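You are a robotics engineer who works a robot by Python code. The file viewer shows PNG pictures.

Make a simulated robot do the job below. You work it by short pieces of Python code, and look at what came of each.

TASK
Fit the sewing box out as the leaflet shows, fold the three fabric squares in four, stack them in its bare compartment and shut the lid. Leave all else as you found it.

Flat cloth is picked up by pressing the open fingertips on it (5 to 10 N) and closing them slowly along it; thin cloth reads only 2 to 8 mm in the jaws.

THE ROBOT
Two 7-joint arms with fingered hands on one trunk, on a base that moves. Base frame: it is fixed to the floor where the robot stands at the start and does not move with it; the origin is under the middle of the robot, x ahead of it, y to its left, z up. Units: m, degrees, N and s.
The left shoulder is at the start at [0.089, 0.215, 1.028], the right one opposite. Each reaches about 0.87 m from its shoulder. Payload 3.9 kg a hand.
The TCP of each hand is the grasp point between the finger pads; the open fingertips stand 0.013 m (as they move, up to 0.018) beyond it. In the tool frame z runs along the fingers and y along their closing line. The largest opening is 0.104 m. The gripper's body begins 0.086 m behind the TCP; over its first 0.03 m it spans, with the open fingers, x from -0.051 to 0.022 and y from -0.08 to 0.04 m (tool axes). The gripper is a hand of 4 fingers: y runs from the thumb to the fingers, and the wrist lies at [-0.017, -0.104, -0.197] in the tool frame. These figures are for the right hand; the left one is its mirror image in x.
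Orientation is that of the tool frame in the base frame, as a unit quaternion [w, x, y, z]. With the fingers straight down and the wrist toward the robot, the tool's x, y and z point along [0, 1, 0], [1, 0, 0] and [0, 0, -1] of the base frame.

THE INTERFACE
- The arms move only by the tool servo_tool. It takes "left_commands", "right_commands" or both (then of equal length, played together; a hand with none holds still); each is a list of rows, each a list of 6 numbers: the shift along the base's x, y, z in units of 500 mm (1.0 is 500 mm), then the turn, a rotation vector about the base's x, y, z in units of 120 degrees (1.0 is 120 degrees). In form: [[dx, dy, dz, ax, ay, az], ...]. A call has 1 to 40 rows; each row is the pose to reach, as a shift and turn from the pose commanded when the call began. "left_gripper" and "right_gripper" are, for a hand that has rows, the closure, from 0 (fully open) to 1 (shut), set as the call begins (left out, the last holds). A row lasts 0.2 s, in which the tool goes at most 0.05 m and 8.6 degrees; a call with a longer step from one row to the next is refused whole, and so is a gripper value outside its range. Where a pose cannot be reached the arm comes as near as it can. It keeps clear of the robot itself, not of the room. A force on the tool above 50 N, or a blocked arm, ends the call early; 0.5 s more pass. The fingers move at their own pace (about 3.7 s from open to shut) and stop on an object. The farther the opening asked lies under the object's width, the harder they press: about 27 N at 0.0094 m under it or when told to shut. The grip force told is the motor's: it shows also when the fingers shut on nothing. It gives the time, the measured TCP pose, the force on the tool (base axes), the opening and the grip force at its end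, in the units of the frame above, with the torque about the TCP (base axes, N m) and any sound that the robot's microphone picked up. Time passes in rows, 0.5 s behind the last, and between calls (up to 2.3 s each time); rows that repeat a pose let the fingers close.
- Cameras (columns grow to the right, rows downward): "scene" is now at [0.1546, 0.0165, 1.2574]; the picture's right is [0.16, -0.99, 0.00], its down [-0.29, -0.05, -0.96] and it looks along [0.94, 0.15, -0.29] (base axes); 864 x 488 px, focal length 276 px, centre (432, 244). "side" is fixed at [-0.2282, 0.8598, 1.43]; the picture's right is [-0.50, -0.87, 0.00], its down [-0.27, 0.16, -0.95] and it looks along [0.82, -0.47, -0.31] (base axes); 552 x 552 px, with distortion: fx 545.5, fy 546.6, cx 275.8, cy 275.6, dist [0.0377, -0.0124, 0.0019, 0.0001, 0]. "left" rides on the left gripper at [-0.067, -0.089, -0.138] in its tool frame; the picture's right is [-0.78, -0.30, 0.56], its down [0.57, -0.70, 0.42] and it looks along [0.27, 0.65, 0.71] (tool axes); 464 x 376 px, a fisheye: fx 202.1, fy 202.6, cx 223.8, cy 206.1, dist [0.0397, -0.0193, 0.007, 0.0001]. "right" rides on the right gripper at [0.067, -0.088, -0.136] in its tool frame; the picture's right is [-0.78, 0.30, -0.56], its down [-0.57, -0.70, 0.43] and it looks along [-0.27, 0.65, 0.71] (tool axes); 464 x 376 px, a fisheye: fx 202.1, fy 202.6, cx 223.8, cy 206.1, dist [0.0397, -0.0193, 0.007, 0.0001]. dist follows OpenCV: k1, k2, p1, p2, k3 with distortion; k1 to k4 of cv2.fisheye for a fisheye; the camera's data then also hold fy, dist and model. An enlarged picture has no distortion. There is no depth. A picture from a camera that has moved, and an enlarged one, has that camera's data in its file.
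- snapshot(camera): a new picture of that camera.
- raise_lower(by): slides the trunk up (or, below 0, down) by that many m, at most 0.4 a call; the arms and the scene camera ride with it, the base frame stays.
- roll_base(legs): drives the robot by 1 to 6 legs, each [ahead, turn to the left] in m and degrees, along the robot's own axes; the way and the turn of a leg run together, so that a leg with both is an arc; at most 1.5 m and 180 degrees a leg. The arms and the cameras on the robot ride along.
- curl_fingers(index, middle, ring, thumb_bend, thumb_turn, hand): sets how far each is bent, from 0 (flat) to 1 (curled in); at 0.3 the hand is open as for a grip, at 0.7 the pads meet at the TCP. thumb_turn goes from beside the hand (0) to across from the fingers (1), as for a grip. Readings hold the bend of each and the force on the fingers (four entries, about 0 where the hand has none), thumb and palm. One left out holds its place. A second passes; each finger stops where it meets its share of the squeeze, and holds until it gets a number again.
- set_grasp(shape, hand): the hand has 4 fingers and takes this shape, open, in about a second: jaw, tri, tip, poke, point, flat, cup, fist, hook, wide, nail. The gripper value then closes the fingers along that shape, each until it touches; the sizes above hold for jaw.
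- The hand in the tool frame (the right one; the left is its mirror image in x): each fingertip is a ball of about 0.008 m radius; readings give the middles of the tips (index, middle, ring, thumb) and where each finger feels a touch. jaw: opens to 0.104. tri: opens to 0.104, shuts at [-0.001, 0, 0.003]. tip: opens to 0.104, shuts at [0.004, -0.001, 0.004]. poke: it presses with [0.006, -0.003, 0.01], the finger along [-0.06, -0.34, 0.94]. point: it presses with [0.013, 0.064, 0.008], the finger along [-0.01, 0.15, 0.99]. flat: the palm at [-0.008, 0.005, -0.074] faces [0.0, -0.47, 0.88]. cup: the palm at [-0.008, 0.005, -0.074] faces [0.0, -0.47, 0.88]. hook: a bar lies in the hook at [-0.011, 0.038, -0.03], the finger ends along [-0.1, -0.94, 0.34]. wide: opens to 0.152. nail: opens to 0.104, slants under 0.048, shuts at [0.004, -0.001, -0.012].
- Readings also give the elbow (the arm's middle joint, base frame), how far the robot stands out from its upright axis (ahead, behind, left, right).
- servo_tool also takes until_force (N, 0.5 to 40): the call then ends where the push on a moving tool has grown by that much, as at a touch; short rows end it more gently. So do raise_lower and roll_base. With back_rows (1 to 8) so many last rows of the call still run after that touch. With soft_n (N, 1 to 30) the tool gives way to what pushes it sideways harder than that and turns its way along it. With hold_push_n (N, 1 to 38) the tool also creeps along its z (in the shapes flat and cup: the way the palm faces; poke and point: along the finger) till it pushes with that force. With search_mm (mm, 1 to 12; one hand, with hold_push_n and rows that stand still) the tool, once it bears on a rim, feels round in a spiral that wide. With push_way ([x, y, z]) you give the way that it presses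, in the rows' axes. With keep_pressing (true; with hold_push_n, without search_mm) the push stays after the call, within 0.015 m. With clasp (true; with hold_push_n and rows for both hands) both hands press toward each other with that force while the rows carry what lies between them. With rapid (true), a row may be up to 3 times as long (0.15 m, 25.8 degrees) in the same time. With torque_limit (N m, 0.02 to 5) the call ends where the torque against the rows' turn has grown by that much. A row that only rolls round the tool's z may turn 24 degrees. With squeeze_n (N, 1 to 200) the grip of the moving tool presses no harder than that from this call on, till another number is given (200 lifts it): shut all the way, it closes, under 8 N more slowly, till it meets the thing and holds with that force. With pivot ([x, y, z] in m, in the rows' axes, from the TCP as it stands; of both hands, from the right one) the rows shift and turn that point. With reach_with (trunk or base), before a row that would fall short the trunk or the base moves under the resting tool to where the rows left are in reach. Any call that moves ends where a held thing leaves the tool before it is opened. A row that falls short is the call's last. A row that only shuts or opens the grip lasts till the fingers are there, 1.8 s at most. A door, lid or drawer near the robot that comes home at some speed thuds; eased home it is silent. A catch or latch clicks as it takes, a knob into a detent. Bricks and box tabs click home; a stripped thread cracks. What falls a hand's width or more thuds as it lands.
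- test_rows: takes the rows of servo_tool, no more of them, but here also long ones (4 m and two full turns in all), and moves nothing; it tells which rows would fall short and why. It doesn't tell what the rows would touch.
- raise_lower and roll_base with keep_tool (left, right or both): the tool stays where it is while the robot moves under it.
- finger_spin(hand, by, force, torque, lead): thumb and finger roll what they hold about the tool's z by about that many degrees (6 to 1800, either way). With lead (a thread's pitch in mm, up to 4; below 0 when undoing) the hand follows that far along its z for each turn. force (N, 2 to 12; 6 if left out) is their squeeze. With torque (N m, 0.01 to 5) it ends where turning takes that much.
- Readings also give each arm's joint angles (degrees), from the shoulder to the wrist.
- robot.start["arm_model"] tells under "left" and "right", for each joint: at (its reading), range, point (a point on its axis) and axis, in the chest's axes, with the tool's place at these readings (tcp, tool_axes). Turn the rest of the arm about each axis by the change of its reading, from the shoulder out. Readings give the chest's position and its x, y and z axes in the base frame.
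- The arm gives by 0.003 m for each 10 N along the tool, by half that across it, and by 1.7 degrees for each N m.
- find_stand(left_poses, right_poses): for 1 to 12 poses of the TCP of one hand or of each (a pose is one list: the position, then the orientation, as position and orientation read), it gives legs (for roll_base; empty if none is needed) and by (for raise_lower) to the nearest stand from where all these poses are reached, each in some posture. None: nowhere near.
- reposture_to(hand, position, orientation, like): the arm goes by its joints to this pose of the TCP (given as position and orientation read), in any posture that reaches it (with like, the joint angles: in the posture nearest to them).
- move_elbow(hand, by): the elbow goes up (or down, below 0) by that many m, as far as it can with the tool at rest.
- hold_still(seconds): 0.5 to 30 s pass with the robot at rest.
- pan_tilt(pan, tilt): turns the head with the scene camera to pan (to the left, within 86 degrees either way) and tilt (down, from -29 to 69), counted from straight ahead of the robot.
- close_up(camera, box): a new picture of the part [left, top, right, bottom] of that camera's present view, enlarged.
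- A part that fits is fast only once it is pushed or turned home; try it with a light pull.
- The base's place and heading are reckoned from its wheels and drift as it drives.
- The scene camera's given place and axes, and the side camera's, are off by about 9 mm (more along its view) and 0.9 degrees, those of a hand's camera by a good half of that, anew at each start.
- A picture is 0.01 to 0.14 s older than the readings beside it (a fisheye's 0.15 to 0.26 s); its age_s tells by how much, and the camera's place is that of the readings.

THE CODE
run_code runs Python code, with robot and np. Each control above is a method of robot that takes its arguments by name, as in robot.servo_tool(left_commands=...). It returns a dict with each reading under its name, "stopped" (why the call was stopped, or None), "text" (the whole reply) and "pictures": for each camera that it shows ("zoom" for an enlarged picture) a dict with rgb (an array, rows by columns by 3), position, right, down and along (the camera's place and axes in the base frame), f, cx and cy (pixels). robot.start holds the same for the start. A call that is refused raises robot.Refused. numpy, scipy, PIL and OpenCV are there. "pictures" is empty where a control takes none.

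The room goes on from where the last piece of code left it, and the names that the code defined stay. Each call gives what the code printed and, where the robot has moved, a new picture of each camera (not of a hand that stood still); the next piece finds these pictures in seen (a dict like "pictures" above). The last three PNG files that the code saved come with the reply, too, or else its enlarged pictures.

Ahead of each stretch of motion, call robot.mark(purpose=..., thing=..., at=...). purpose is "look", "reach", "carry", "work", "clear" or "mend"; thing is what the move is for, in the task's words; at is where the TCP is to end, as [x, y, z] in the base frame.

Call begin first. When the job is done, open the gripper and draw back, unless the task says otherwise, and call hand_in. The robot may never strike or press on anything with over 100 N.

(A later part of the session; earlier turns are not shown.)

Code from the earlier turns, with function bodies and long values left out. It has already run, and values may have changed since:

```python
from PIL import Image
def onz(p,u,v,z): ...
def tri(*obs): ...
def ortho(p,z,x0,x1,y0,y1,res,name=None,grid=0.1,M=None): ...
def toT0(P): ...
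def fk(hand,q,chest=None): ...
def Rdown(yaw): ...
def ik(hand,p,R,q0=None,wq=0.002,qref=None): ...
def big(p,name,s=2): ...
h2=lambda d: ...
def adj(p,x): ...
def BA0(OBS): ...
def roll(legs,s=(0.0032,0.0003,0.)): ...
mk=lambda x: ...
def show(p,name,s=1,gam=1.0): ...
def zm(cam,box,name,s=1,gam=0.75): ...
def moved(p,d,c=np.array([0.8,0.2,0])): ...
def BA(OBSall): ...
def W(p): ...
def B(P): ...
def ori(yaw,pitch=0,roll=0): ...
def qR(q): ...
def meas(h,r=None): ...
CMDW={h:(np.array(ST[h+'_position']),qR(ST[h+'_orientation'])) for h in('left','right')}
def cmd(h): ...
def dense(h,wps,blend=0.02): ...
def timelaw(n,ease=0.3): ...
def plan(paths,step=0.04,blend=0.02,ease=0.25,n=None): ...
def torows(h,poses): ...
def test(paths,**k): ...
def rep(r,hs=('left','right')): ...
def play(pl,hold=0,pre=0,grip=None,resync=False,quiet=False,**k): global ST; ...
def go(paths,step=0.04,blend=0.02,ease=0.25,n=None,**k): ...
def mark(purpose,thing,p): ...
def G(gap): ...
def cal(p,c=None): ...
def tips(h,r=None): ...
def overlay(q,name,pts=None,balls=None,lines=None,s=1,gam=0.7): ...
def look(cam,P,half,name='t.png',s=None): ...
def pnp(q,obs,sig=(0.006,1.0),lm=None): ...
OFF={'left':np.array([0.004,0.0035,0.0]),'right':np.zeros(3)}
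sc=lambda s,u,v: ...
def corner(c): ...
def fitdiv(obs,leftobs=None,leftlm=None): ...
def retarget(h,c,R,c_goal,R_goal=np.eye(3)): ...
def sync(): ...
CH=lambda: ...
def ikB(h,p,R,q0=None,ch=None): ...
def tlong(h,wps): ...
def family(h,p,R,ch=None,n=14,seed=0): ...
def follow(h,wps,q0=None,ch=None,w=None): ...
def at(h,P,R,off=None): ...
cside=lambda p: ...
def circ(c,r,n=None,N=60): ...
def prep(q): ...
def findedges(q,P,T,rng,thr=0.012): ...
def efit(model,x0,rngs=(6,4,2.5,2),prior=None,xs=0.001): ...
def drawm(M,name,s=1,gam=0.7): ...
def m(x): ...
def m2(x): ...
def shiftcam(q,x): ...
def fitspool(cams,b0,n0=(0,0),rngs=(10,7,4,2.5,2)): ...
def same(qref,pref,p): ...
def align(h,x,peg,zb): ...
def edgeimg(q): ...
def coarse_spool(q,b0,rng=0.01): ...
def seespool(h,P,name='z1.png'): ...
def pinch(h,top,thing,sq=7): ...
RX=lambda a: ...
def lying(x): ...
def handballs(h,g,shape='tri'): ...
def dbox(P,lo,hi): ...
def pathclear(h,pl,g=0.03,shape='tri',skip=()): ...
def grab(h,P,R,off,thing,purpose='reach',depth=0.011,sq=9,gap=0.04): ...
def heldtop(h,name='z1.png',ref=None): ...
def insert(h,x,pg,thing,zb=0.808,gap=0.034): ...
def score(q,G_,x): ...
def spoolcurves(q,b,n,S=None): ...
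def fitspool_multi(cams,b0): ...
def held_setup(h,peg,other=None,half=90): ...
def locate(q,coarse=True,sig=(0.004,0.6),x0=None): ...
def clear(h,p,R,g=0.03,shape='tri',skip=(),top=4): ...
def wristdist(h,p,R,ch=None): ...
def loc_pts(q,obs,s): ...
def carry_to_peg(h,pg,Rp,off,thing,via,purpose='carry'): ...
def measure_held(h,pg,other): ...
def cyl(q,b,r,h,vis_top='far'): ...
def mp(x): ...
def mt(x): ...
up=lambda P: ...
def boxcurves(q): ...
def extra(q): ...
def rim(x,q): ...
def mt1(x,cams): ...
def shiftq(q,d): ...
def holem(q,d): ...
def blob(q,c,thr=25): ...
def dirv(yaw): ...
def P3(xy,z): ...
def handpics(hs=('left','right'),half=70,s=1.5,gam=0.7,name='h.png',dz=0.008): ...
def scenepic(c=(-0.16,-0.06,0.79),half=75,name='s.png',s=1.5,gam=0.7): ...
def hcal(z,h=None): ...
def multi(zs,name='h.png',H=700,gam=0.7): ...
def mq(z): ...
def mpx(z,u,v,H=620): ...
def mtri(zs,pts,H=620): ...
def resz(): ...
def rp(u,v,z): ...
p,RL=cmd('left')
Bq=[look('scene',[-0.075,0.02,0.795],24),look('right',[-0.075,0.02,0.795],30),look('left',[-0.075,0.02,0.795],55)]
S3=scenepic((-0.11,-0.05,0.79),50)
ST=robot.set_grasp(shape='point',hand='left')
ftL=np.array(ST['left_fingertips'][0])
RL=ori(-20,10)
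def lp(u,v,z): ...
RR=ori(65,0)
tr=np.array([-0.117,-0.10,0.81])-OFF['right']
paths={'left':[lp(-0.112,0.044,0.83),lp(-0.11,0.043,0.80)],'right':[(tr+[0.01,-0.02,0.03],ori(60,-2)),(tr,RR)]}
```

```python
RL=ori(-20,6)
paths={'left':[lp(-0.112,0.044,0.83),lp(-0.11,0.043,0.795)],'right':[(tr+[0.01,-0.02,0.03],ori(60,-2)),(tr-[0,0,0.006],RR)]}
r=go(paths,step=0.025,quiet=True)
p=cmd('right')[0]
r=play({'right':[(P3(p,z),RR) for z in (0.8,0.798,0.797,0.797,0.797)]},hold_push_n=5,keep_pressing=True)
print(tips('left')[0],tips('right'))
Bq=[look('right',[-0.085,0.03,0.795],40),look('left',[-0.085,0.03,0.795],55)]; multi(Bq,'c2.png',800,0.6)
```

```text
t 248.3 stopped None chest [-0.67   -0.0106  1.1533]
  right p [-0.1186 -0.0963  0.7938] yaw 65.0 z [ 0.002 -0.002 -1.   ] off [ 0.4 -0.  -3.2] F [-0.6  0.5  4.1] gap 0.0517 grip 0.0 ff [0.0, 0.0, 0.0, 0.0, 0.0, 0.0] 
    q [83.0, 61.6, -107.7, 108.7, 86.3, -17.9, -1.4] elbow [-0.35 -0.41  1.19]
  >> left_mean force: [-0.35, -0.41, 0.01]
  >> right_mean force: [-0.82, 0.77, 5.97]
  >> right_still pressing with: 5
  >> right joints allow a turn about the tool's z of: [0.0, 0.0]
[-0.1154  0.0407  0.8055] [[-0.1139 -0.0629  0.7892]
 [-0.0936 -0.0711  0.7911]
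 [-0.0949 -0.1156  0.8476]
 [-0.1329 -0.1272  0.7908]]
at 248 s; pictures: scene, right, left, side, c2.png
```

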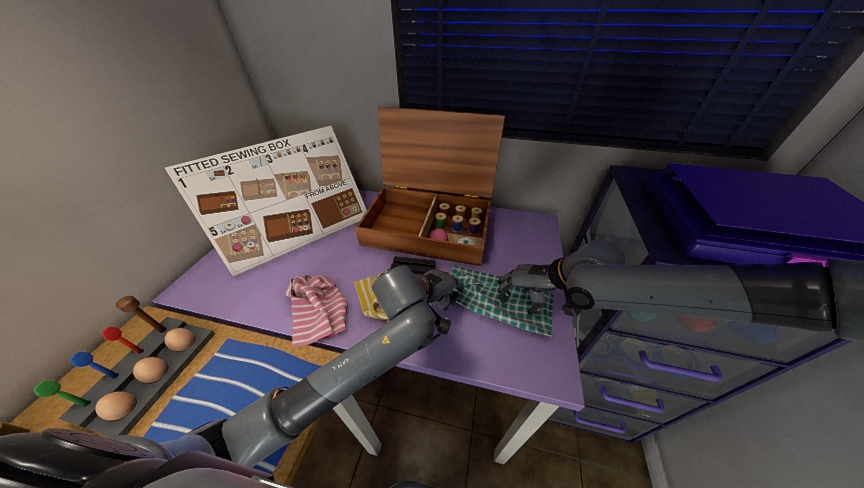

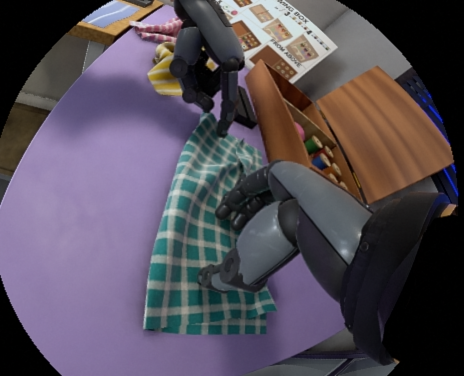

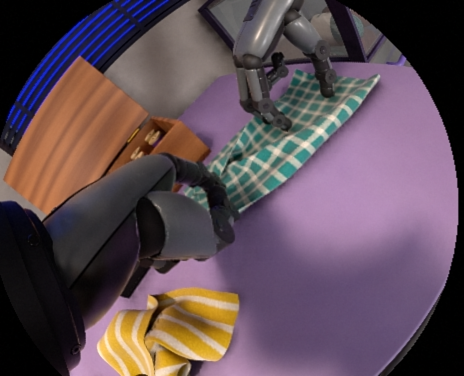

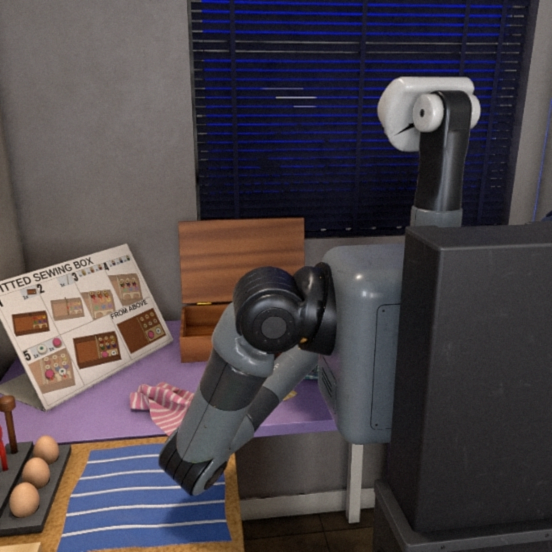

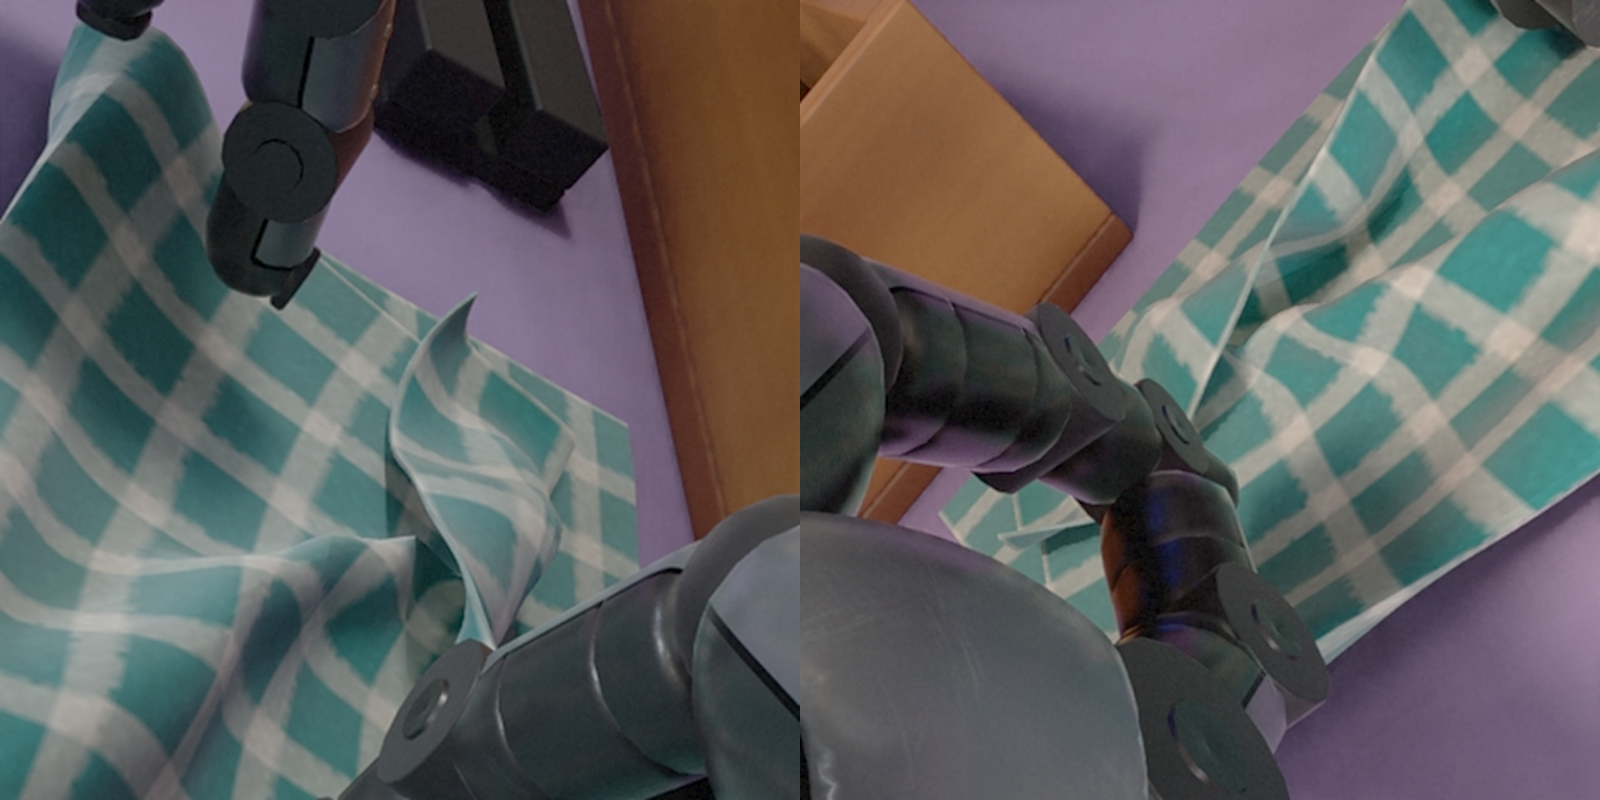

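```python
mark('mend','green fabric square',lp(-0.02,0.02,0.79)[0])
r=go({'left':[lp(-0.103,0.042,0.7875),lp(-0.08,0.038,0.7875),lp(-0.055,0.032,0.791),lp(-0.036,0.028,0.787),lp(-0.02,0.024,0.786),lp(-0.019,0.024,0.80),lp(-0.035,0.03,0.835)]},step=0.01,blend=0.004)
Bq=[look('right',[-0.065,0.02,0.795],45),look('left',[-0.065,0.02,0.795],70)]; multi(Bq,'c2.png',800,0.6)
```

```text
t 252.4 stopped None chest [-0.67   -0.0107  1.1533]
  left p [-0.0953  0.061   0.8396] yaw -20.1 z [ 0.097 -0.035 -0.995] off [-0.6  0.4  0.5] F [-0.1 -0.7 -0.1] gap 0.0 grip 0.0 ff [0.1, 0.0, 0.0, 0.1, 0.0, 0.0] 
    q [19.7, 22.6, -34.2, 111.2, 13.1, -72.7, 26.4] elbow [-0.48  0.3   0.9 ]
  >> right_still pressing with: 5
  >> left joints allow a turn about the tool's z of: [210.0, -90.0]
at 253 s; pictures: scene, left, side, c2.png
```

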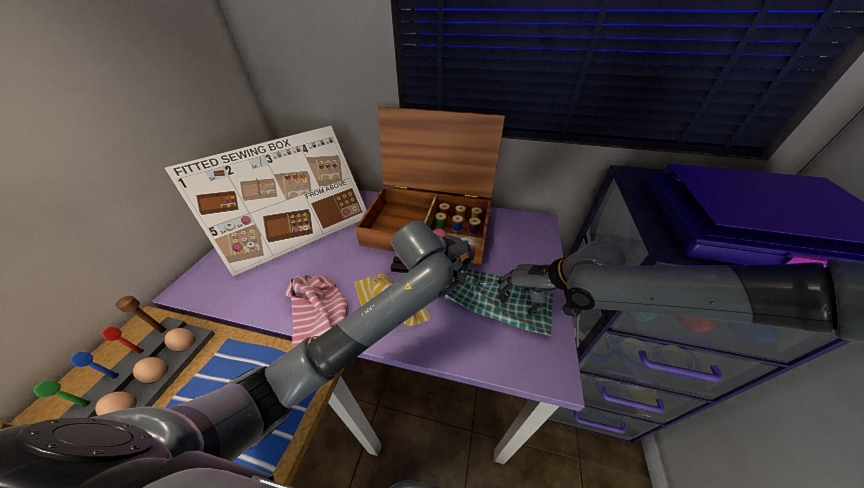

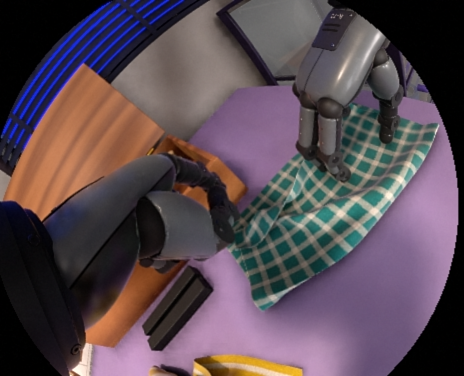

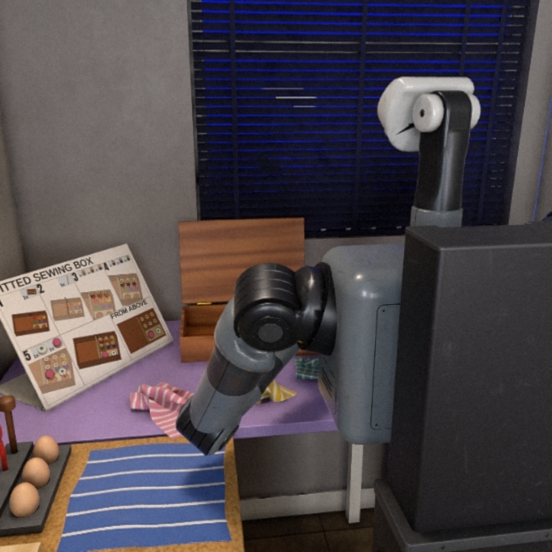

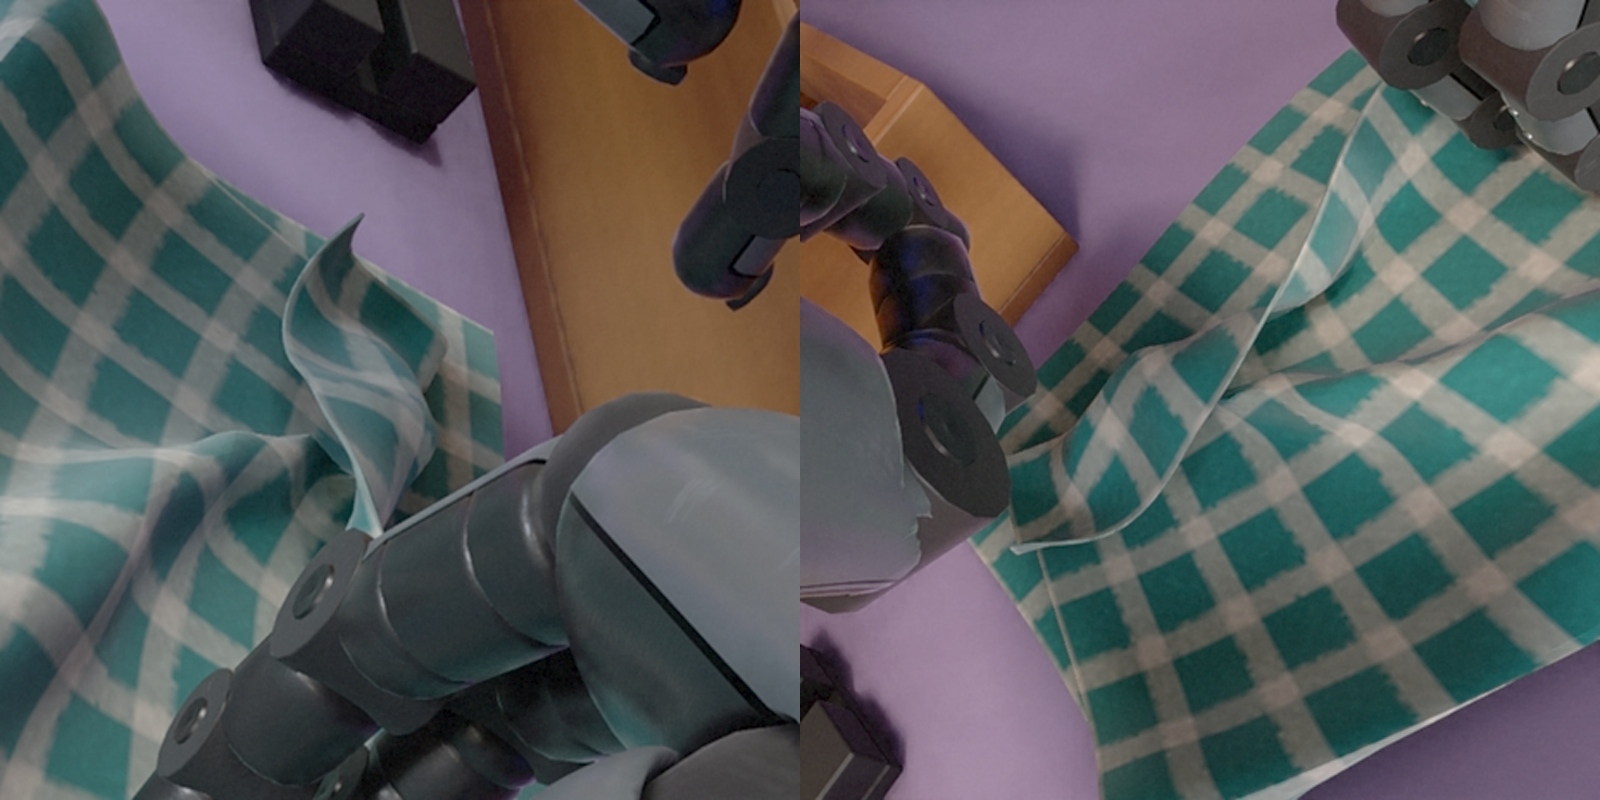

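```python
RL=ori(-20,17)
mark('mend','green fabric square',lp(-0.07,0.038,0.783)[0])
r=go({'left':[lp(-0.09,0.043,0.825),lp(-0.108,0.046,0.805),lp(-0.108,0.046,0.79)]},step=0.02,blend=0.01,quiet=True)
r=play({'left':[lp(-0.108,0.046,z) for z in (0.787,0.784,0.782,0.780,0.778)]},until_force=1.5)
zt=tips('left')[0][2]; print('tip centre told',zt)
z0=zt-0.008+OFF['left'][2]+0.001
r=go({'left':[lp(-0.10,0.044,z0),lp(-0.068,0.038,z0)]},step=0.008,blend=0.004)
Bq=[look('right',[-0.065,0.03,0.795],35),look('left',[-0.065,0.03,0.795],60)]; multi(Bq,'c2.png',800,0.6)
```

```text
resync left was off [-0.0009  0.0002  0.0018]
t 256.2 stopped stopped in row 5 (left hand): the force on the tool changed by as much as was asked; the commanded pose now lies on the row's line, as far along as the tool got chest [-0.6701 -0.0107  1.1534]
  left p [-0.1663  0.0761  0.7716] yaw -19.8 z [ 0.275 -0.097 -0.957] off [0. 0. 0.] F [-0.  -0.8  0.6] gap 0.0959 grip 0.0 ff [0.0, 0.0, 0.0, 0.0, 0.1, 0.0] 
    q [-4.0, 25.5, -37.6, 117.9, -6.1, -48.9, 29.5] elbow [-0.6   0.32  0.88]
  >> right_still pressing with: 5
  >> left joints allow a turn about the tool's z of: [300.0, -50.0]
  >> stopped in row 5 (left hand): the force on the tool changed by as much as was asked; the commanded pose now lies on the row's line, as far along as the tool got
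tip centre told 0.7898174597271623
t 258.0 stopped None chest [-0.6701 -0.0107  1.1534]
  left p [-0.1254  0.0682  0.7721] yaw -19.9 z [ 0.275 -0.097 -0.957] off [-0.1  0.3  0. ] F [-0.4 -0.6  0.2] gap 0.0959 grip 0.2 ff [0.1, 0.0, 0.0, 0.0, 0.1, 0.0] 
    q [3.2, 23.2, -36.9, 111.1, -2.7, -49.2, 28.9] elbow [-0.56  0.31  0.88]
  >> right_still pressing with: 5
  >> left joints allow a turn about the tool's z of: [300.0, -50.0]
at 258 s; pictures: scene, left, side, c2.png
```

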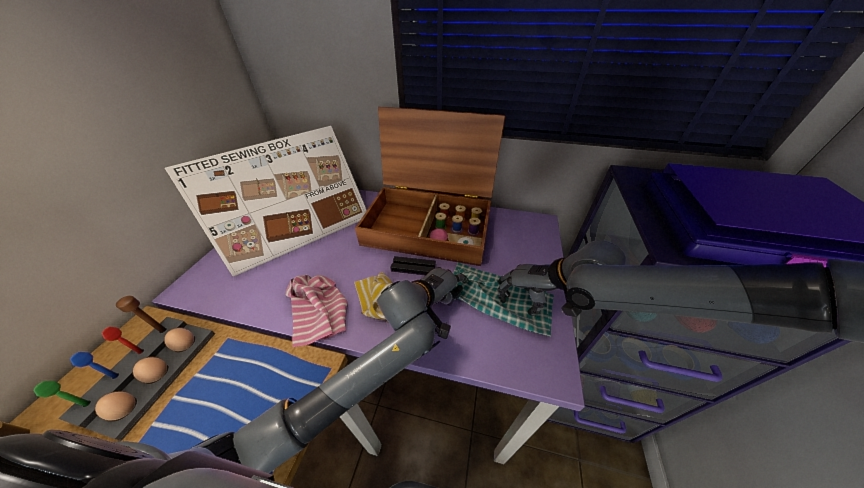

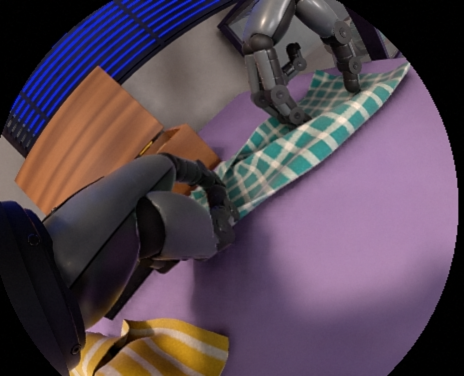

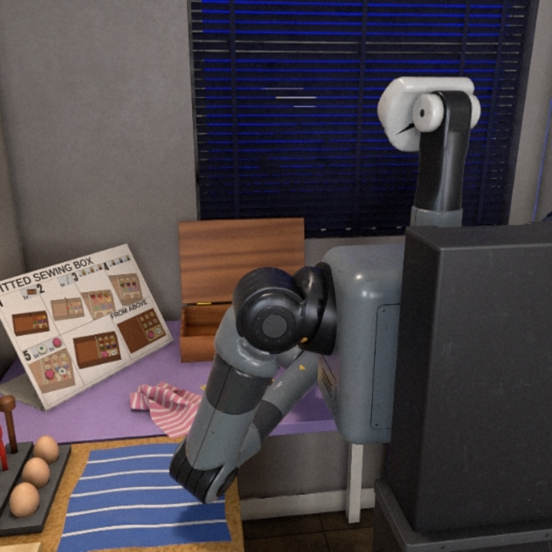

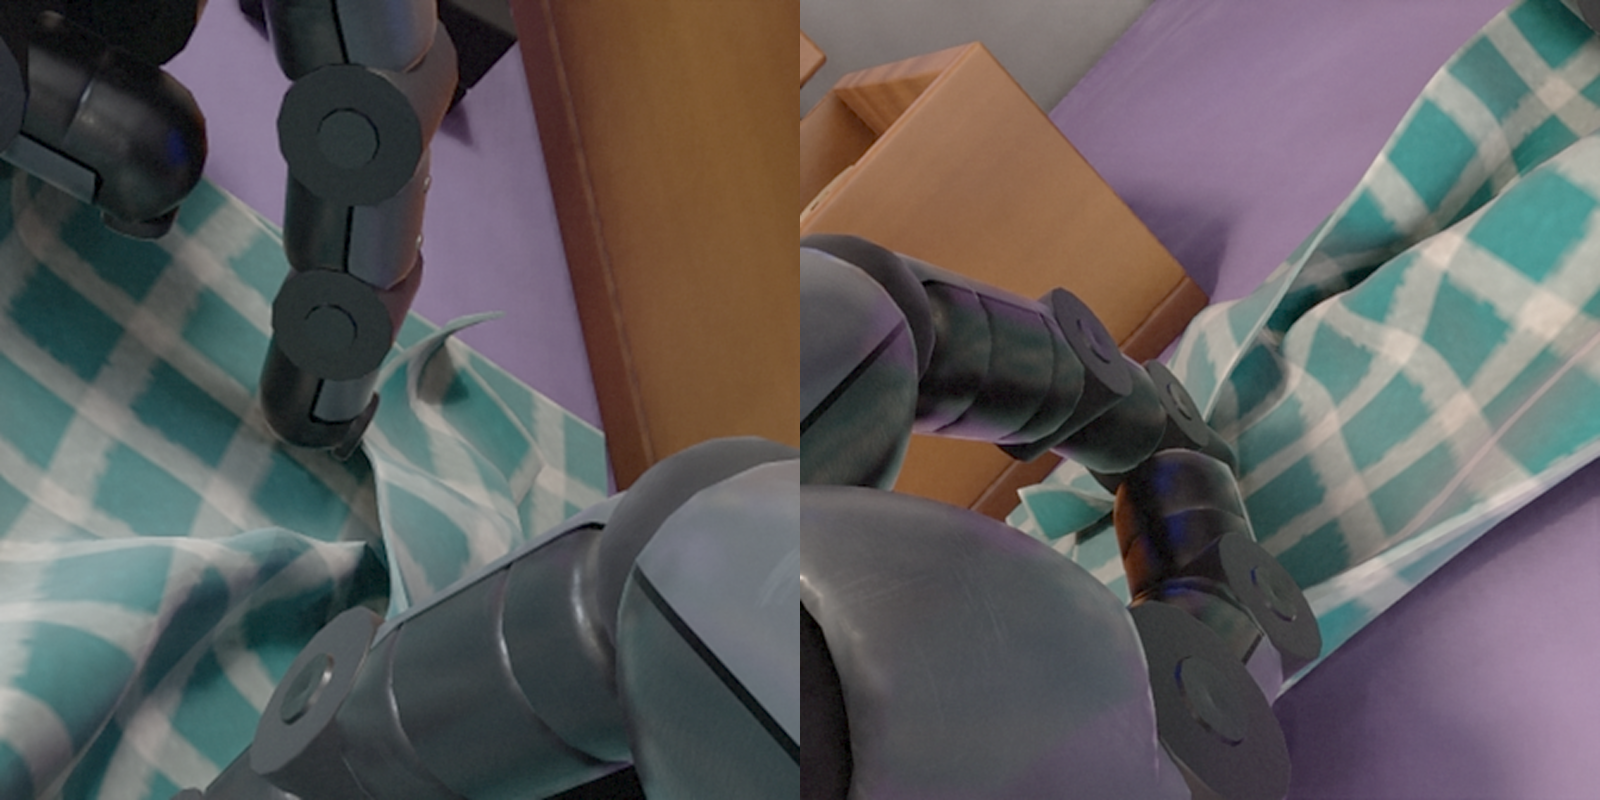

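```python
r=go({'left':[lp(-0.060,0.036,z0+0.002),lp(-0.052,0.034,z0+0.008),lp(-0.042,0.031,z0+0.012)]},step=0.007,blend=0.004)
Bq=[look('right',[-0.045,0.03,0.80],35),look('left',[-0.045,0.03,0.80],60)]; multi(Bq,'c2.png',800,0.6)
```

```text
t 259.6 stopped None chest [-0.67   -0.0106  1.1534]
  left p [-0.0993  0.0609  0.7835] yaw -19.9 z [ 0.272 -0.097 -0.957] off [ 0.   0.1 -0.6] F [-0.4 -0.5  0. ] gap 0.0959 grip 0.1 ff [0.0, 0.0, 0.1, 0.1, 0.0, 0.1] 
    q [8.2, 21.8, -36.4, 107.8, -0.4, -50.8, 28.4] elbow [-0.54  0.3   0.88]
  >> right_still pressing with: 5
  >> left joints allow a turn about the tool's z of: [240.0, -50.0]
at 260 s; pictures: scene, left, side, c2.png
```

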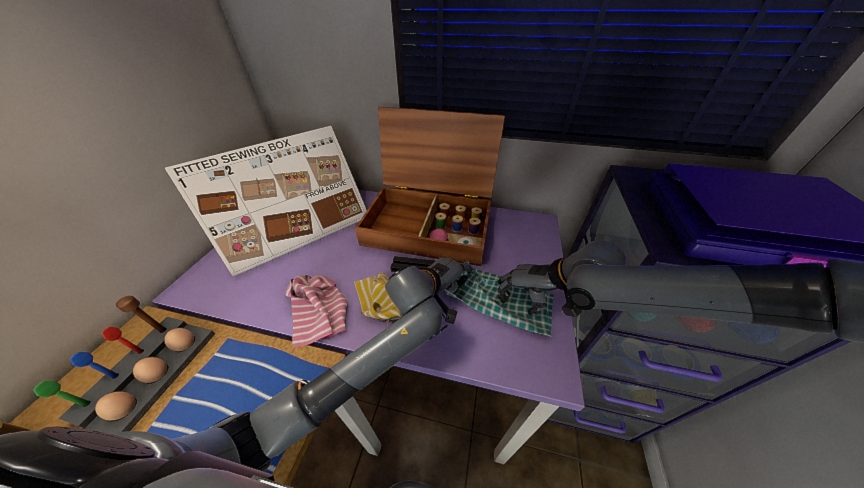

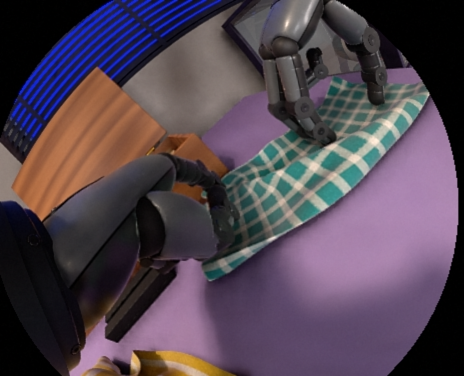

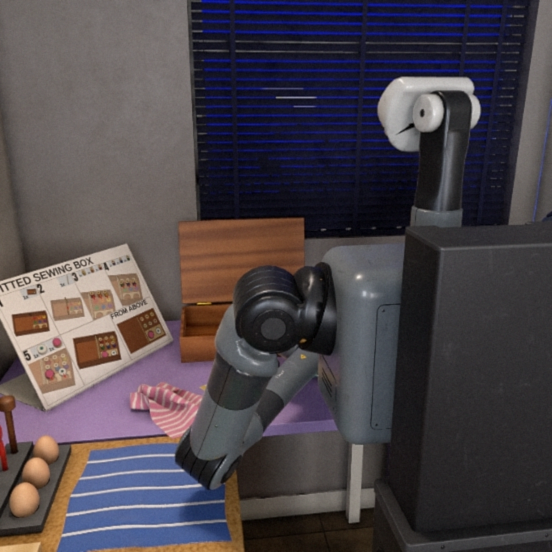

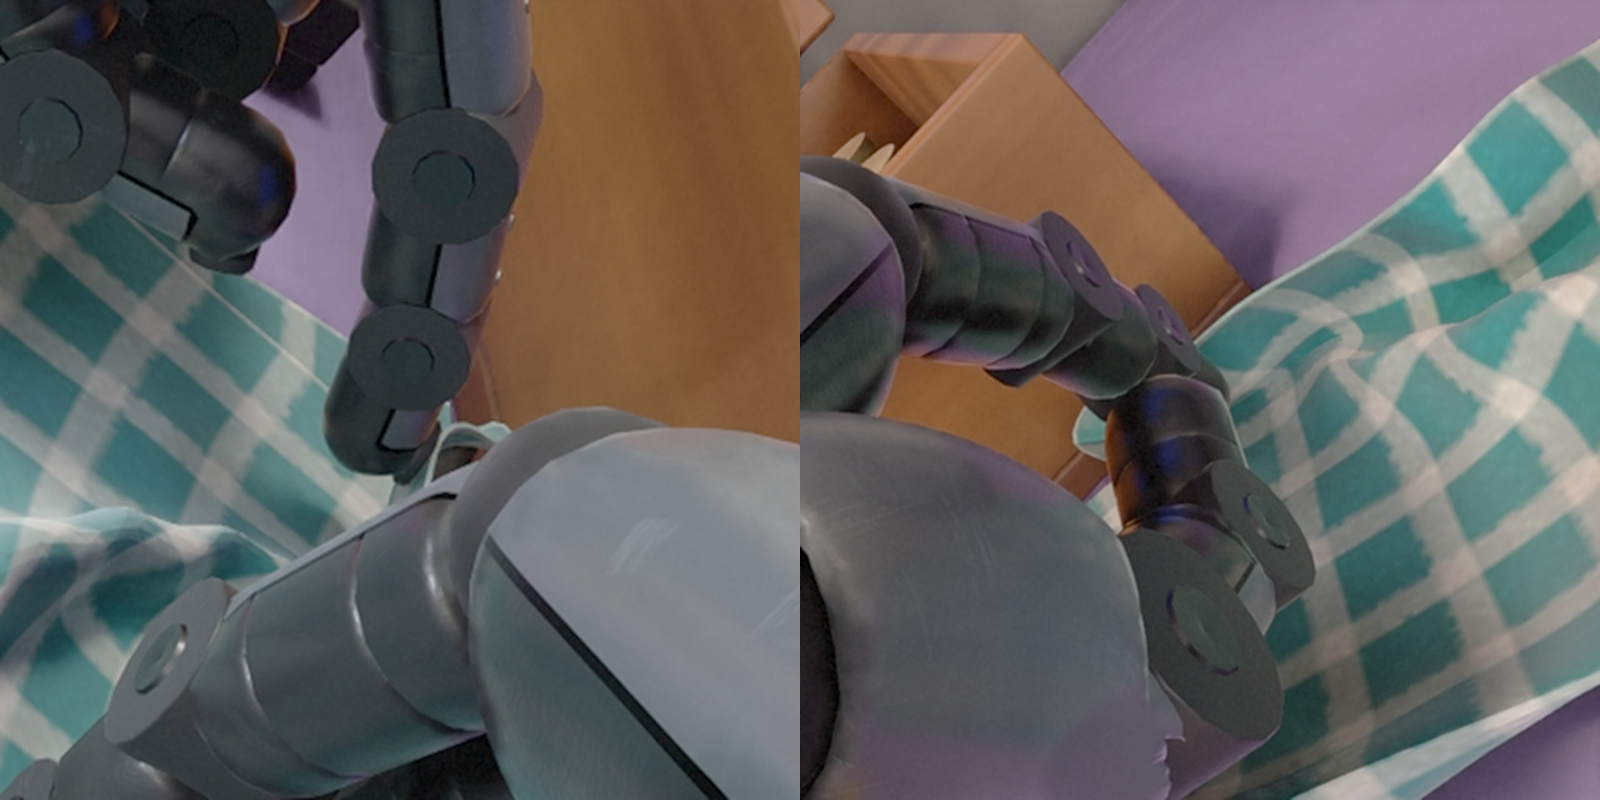

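```python
r=go({'left':[lp(-0.030,0.028,z0+0.009),lp(-0.022,0.026,z0+0.003),lp(-0.016,0.025,z0+0.0005)]},step=0.007,blend=0.004,until_force=3)
r=go({'left':[lp(-0.018,0.026,z0+0.02),lp(-0.04,0.04,z0+0.05),(np.array([-0.125,0.07,0.86]),ori(-40,5))]},step=0.025,blend=0.01)
Bq=[look('scene',[-0.06,0.02,0.795],30),look('right',[-0.045,0.03,0.80],45),look('left',[-0.06,0.02,0.80],70)]; multi(Bq,'c2.png',620,0.6)
```

```text
t 261.4 stopped None chest [-0.67   -0.0107  1.1534]
  left p [-0.0734  0.0549  0.7718] yaw -19.9 z [ 0.275 -0.097 -0.957] off [-0.   0.  -0.8] F [-0.4 -0.7  0.3] gap 0.0959 grip 0.0 ff [0.0, 0.0, 0.0, 0.1, 0.0, 0.1] 
    q [12.2, 19.8, -36.3, 100.9, 0.6, -48.1, 28.2] elbow [-0.52  0.29  0.89]
  >> right_still pressing with: 5
  >> left joints allow a turn about the tool's z of: [230.0, -50.0]
t 263.7 stopped None chest [-0.67   -0.0106  1.1534]
  left p [-0.1247  0.0705  0.86  ] yaw -40.0 z [ 0.069 -0.058 -0.996] off [0.3 0.5 0. ] F [-0.1 -0.5 -0.2] gap 0.0959 grip 0.1 ff [0.0, 0.0, 0.0, 0.0, 0.0, 0.0] 
    q [20.7, 34.3, -31.8, 118.8, 36.3, -70.1, 10.2] elbow [-0.48  0.36  0.93]
  >> right_still pressing with: 5
  >> left joints allow a turn about the tool's z of: [200.0, -100.0]
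at 264 s; pictures: scene, left, side, c2.png
```

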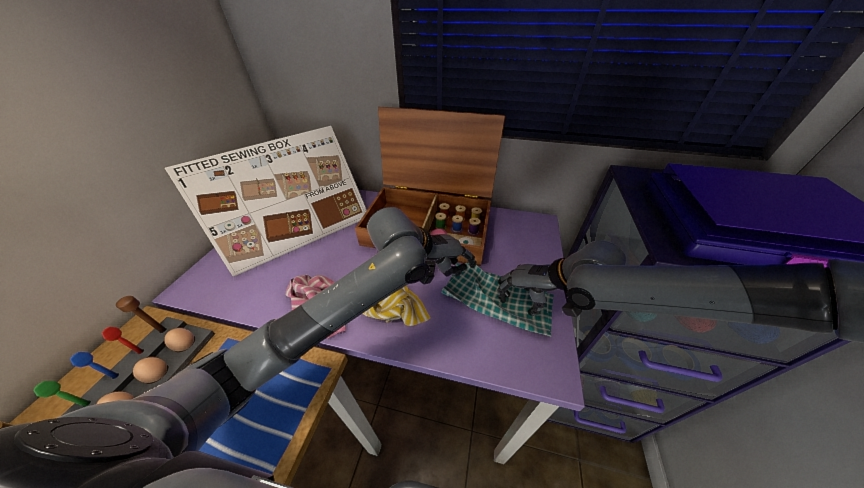

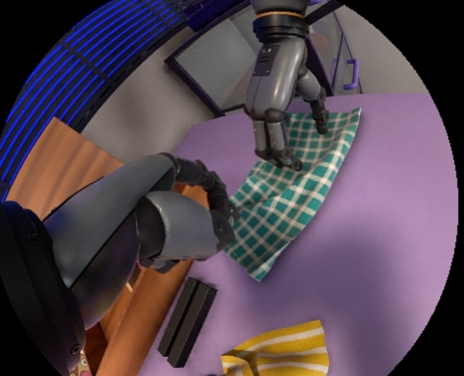

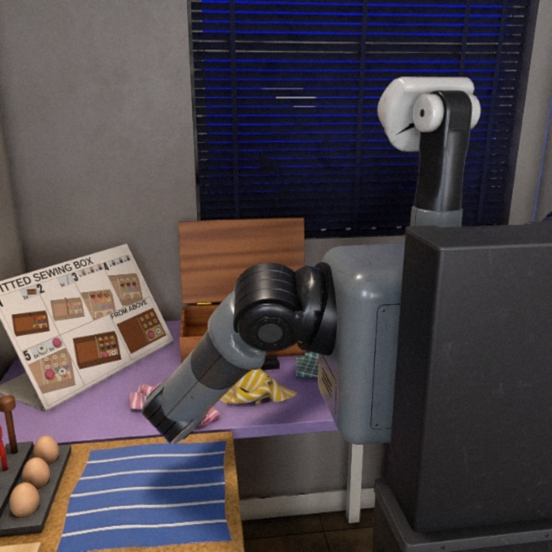

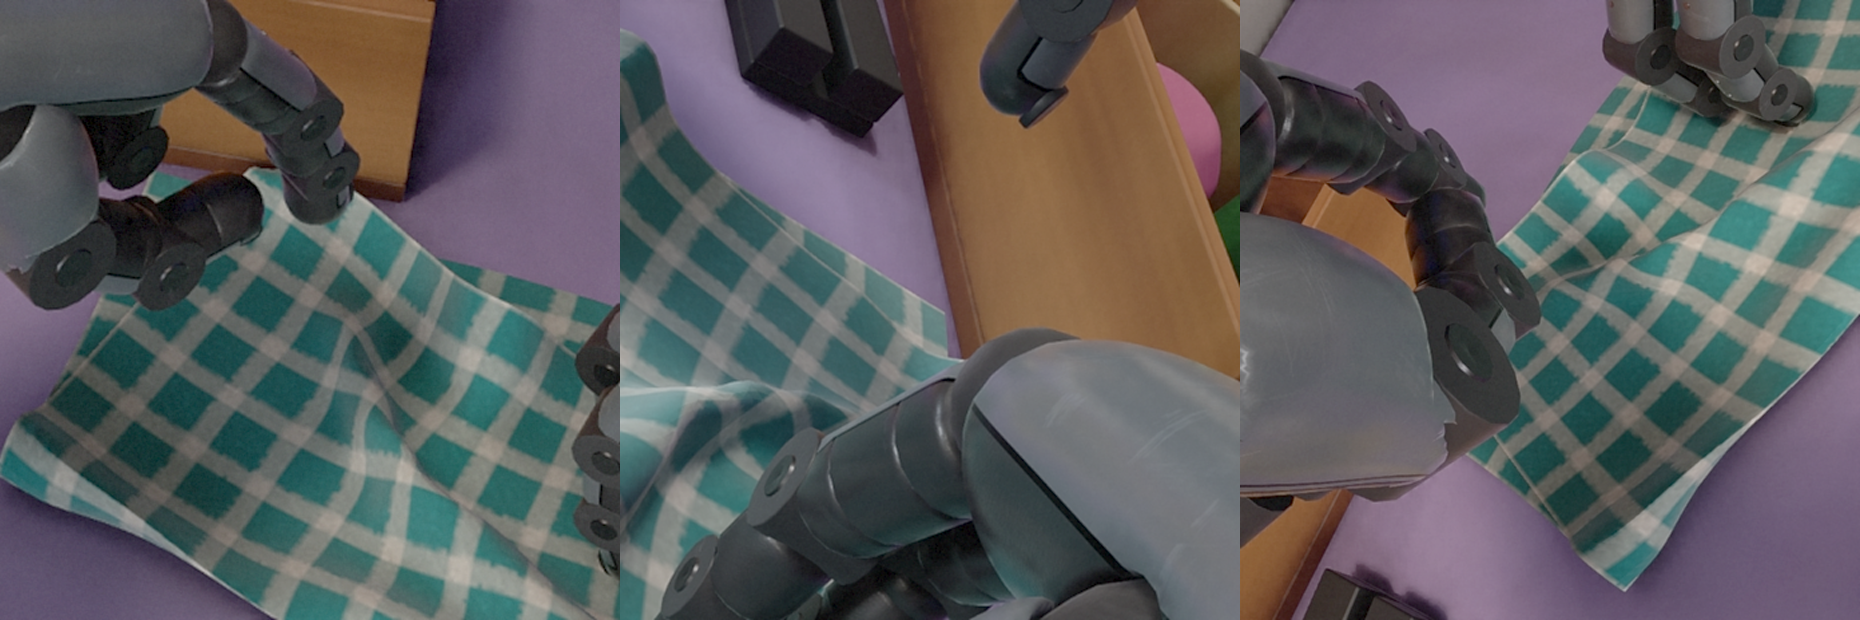

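```python
CMDW['right']=(np.array(ST['right_position']),CMDW['right'][1])
p,RR=cmd('right')
mark('clear','green fabric square',[-0.19,-0.22,0.875])
r=go({'right':[(p+[0,0,0.03],RR),(np.array([-0.19,-0.22,0.875]),ori(55))]},step=0.035); resz()
ST=robot.set_grasp(shape='jaw',hand='left'); print(ST['left_fingertips'])
S3=scenepic((-0.10,-0.05,0.79),50)
ZR=look('right',[-0.10,-0.05,0.79],85)
a=ortho(cal(S3),0.784,-0.22,0.03,-0.23,0.13,0.0004,None,grid=0.05); b=ortho(hcal(ZR),0.784,-0.22,0.03,-0.23,0.13,0.0004,None,grid=0.05)
Image.fromarray(np.hstack([a,b])).save('g.png')
```

```text
t 265.6 stopped None chest [-0.6692 -0.0106  1.1543]
  right p [-0.1907 -0.2196  0.8722] yaw 55.0 z [ 0.  0. -1.] off [-0.7  0.4 -2.8] F [-0.1  0.3 -0.1] gap 0.0517 grip 0.0 ff [0.1, 0.0, 0.0, 0.1, 0.1, 0.0] 
    q [88.1, 95.8, -110.2, 132.7, 88.0, -23.3, -4.2] elbow [-0.49 -0.49  1.24]
  >> right joints allow a turn about the tool's z of: [0.0, 0.0]
[[-0.0123, 0.0589, 0.0035], [0.0112, 0.0517, 0.0053], [0.0335, 0.0525, 0.0016], [-0.0009, -0.055, 0.0027]]
at 267 s; pictures: scene, right, left, side, s.png, g.png
```

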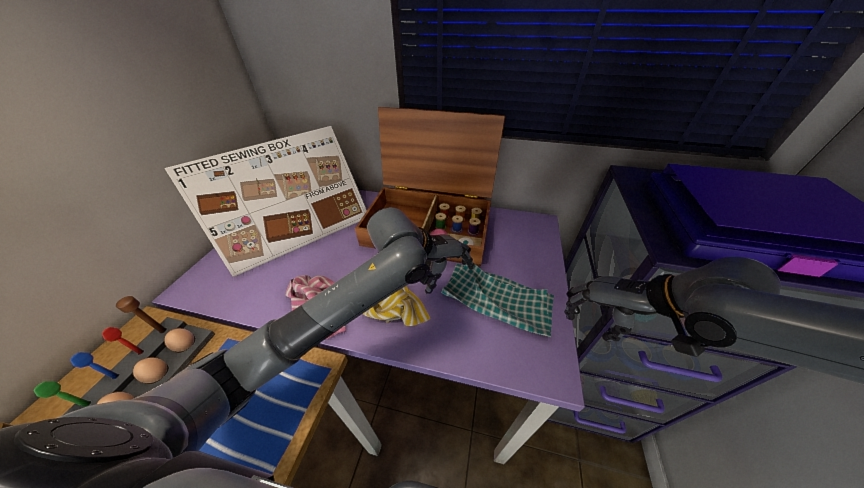

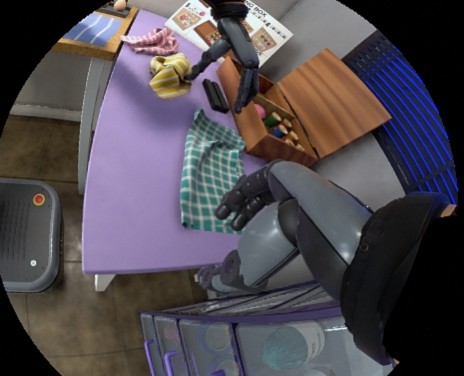

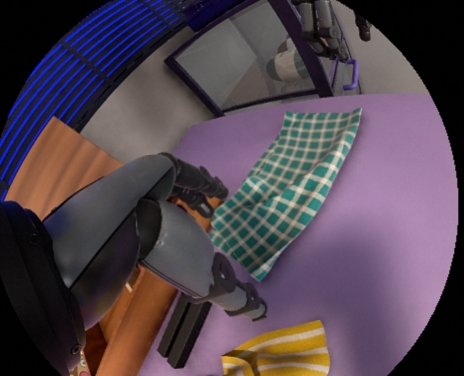

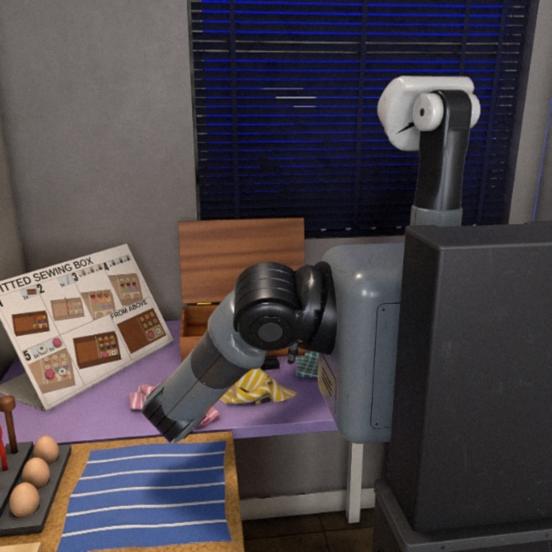

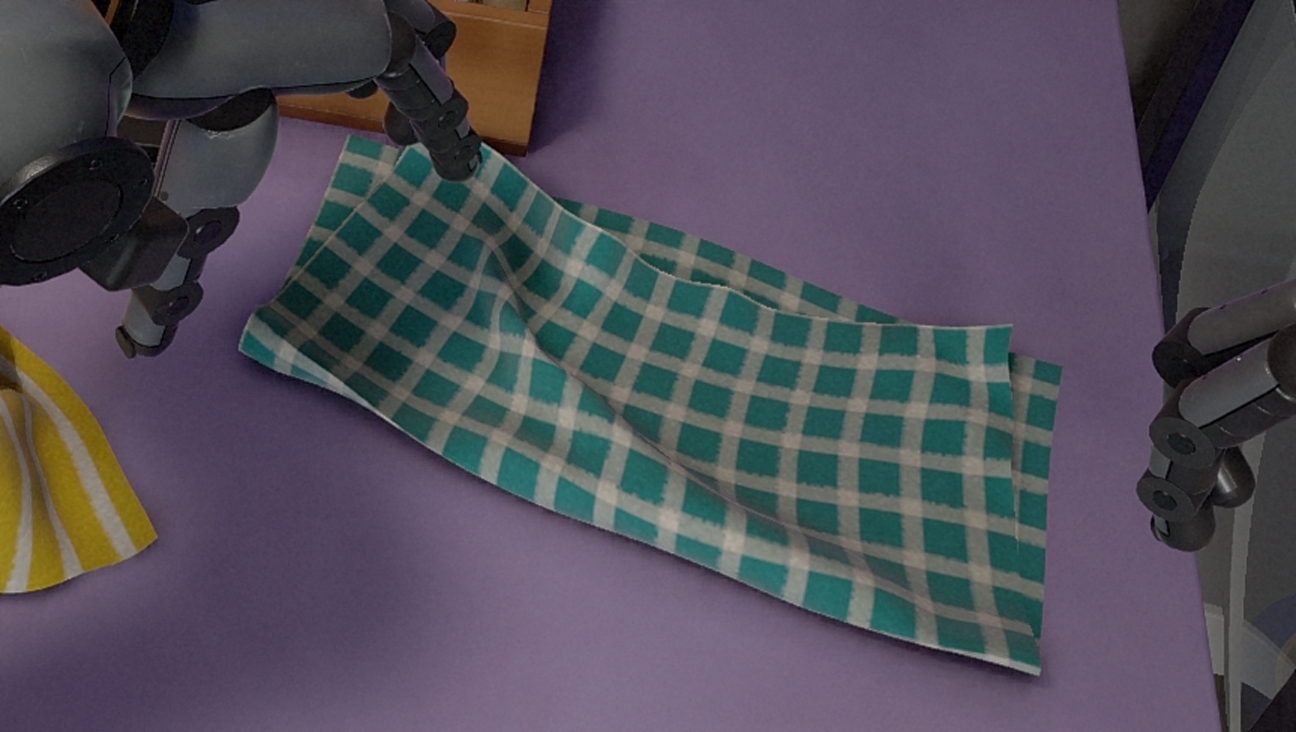

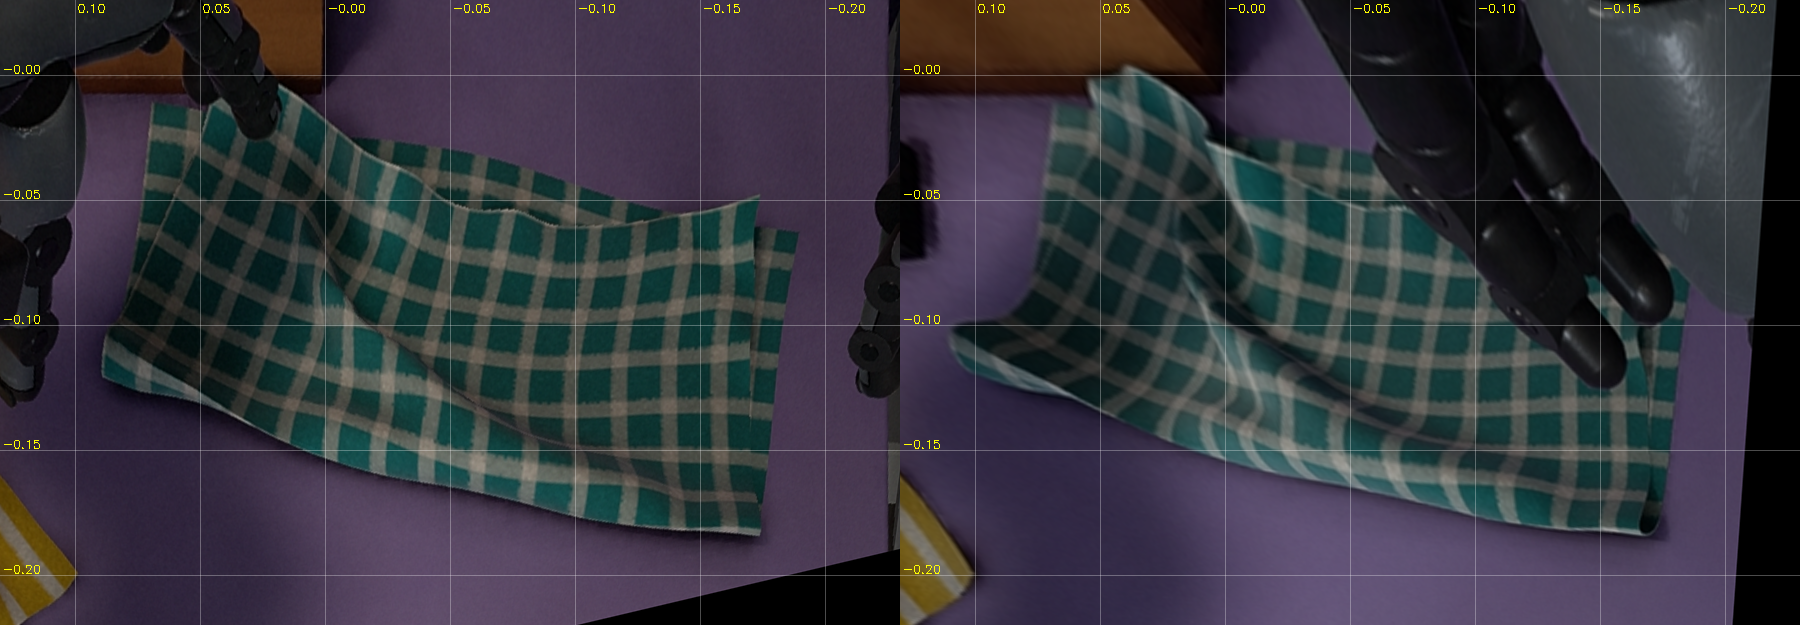

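```python
RL=ori(-102); tl=np.array([-0.102,-0.052,0.80])-OFF['left']
paths={'left':[(tl+[-0.005,0.025,0.055],ori(-90)),(tl+[0,0,0.02],RL),(tl+[0,0,0.0],RL)]}
follow('left',paths['left']); pathclear('left',plan(paths)['left'],0.08,'jaw')
mark('reach','green fabric square',tl)
r=go(paths,step=0.03,grip={'left':G(0.07)},quiet=True)
r=play({'left':[(P3(tl,z),RL) for z in (0.799,0.797,0.796,0.796,0.796,0.796)]},hold_push_n=7)
print(tips('left'))
Bq=[look('scene',[-0.10,-0.05,0.80],45),look('right',[-0.10,-0.05,0.80],60),look('left',[-0.10,-0.05,0.79],110)]; multi(Bq,'c2.png',620,0.6)
```

```text
[-0.12  0.07  0.86] [ 21.  34. -32. 118.  38. -70.   9.] 0.0 elbow [-0.47  0.36  0.94]
    [-0.12  0.04  0.86] [ 29.  33. -34. 112.  50. -71.  -5.] 0.0 elbow [-0.44  0.35  0.95]
    [-0.11 -0.    0.86] [ 38.  29. -37. 101.  64. -74. -24.] 0.0 elbow [-0.4   0.32  0.97]
    [-0.11 -0.04  0.84] [ 48.  22. -40.  86.  74. -79. -44.] 0.0 elbow [-0.36  0.27  0.99]
    [-0.1  -0.06  0.8 ] [ 49.  17. -43.  76.  76. -78. -55.] 0.0 elbow [-0.35  0.25  0.99]
{'table': (12, 0, 12), 'front': (53, 20, 0), 'rwall': (54, 20, 3), 'floor': (86, 1, 12), 'holder': (88, 19, 0), 'leaflet': (373, 19, 0)}
t 272.0 stopped None chest [-0.6701 -0.0109  1.1541]
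  left p [-0.1054 -0.0568  0.7942] yaw -101.9 z [ 0.003 -0.012 -1.   ] off [-0.4 -0.8 -1.8] F [-0.3  0.2  6.4] gap 0.0693 grip 0.0 ff [0.1, 0.0, 0.0, 0.0, 0.0, 0.0] 
    q [49.4, 17.7, -43.9, 75.2, 77.2, -76.0, -55.8] elbow [-0.35  0.25  0.99]
  >> left_mean force: [0.06, 0.68, 7.9]
  >> right_mean force: [-0.18, 0.13, 0.14]
  >> left joints allow a turn about the tool's z of: [40.0, -140.0]
[[-0.1245 -0.0959  0.7907]
 [-0.103  -0.101   0.7904]
 [-0.0822 -0.1059  0.7954]
 [-0.0968 -0.014   0.7907]]
at 272 s; pictures: scene, left, side, c2.png
```

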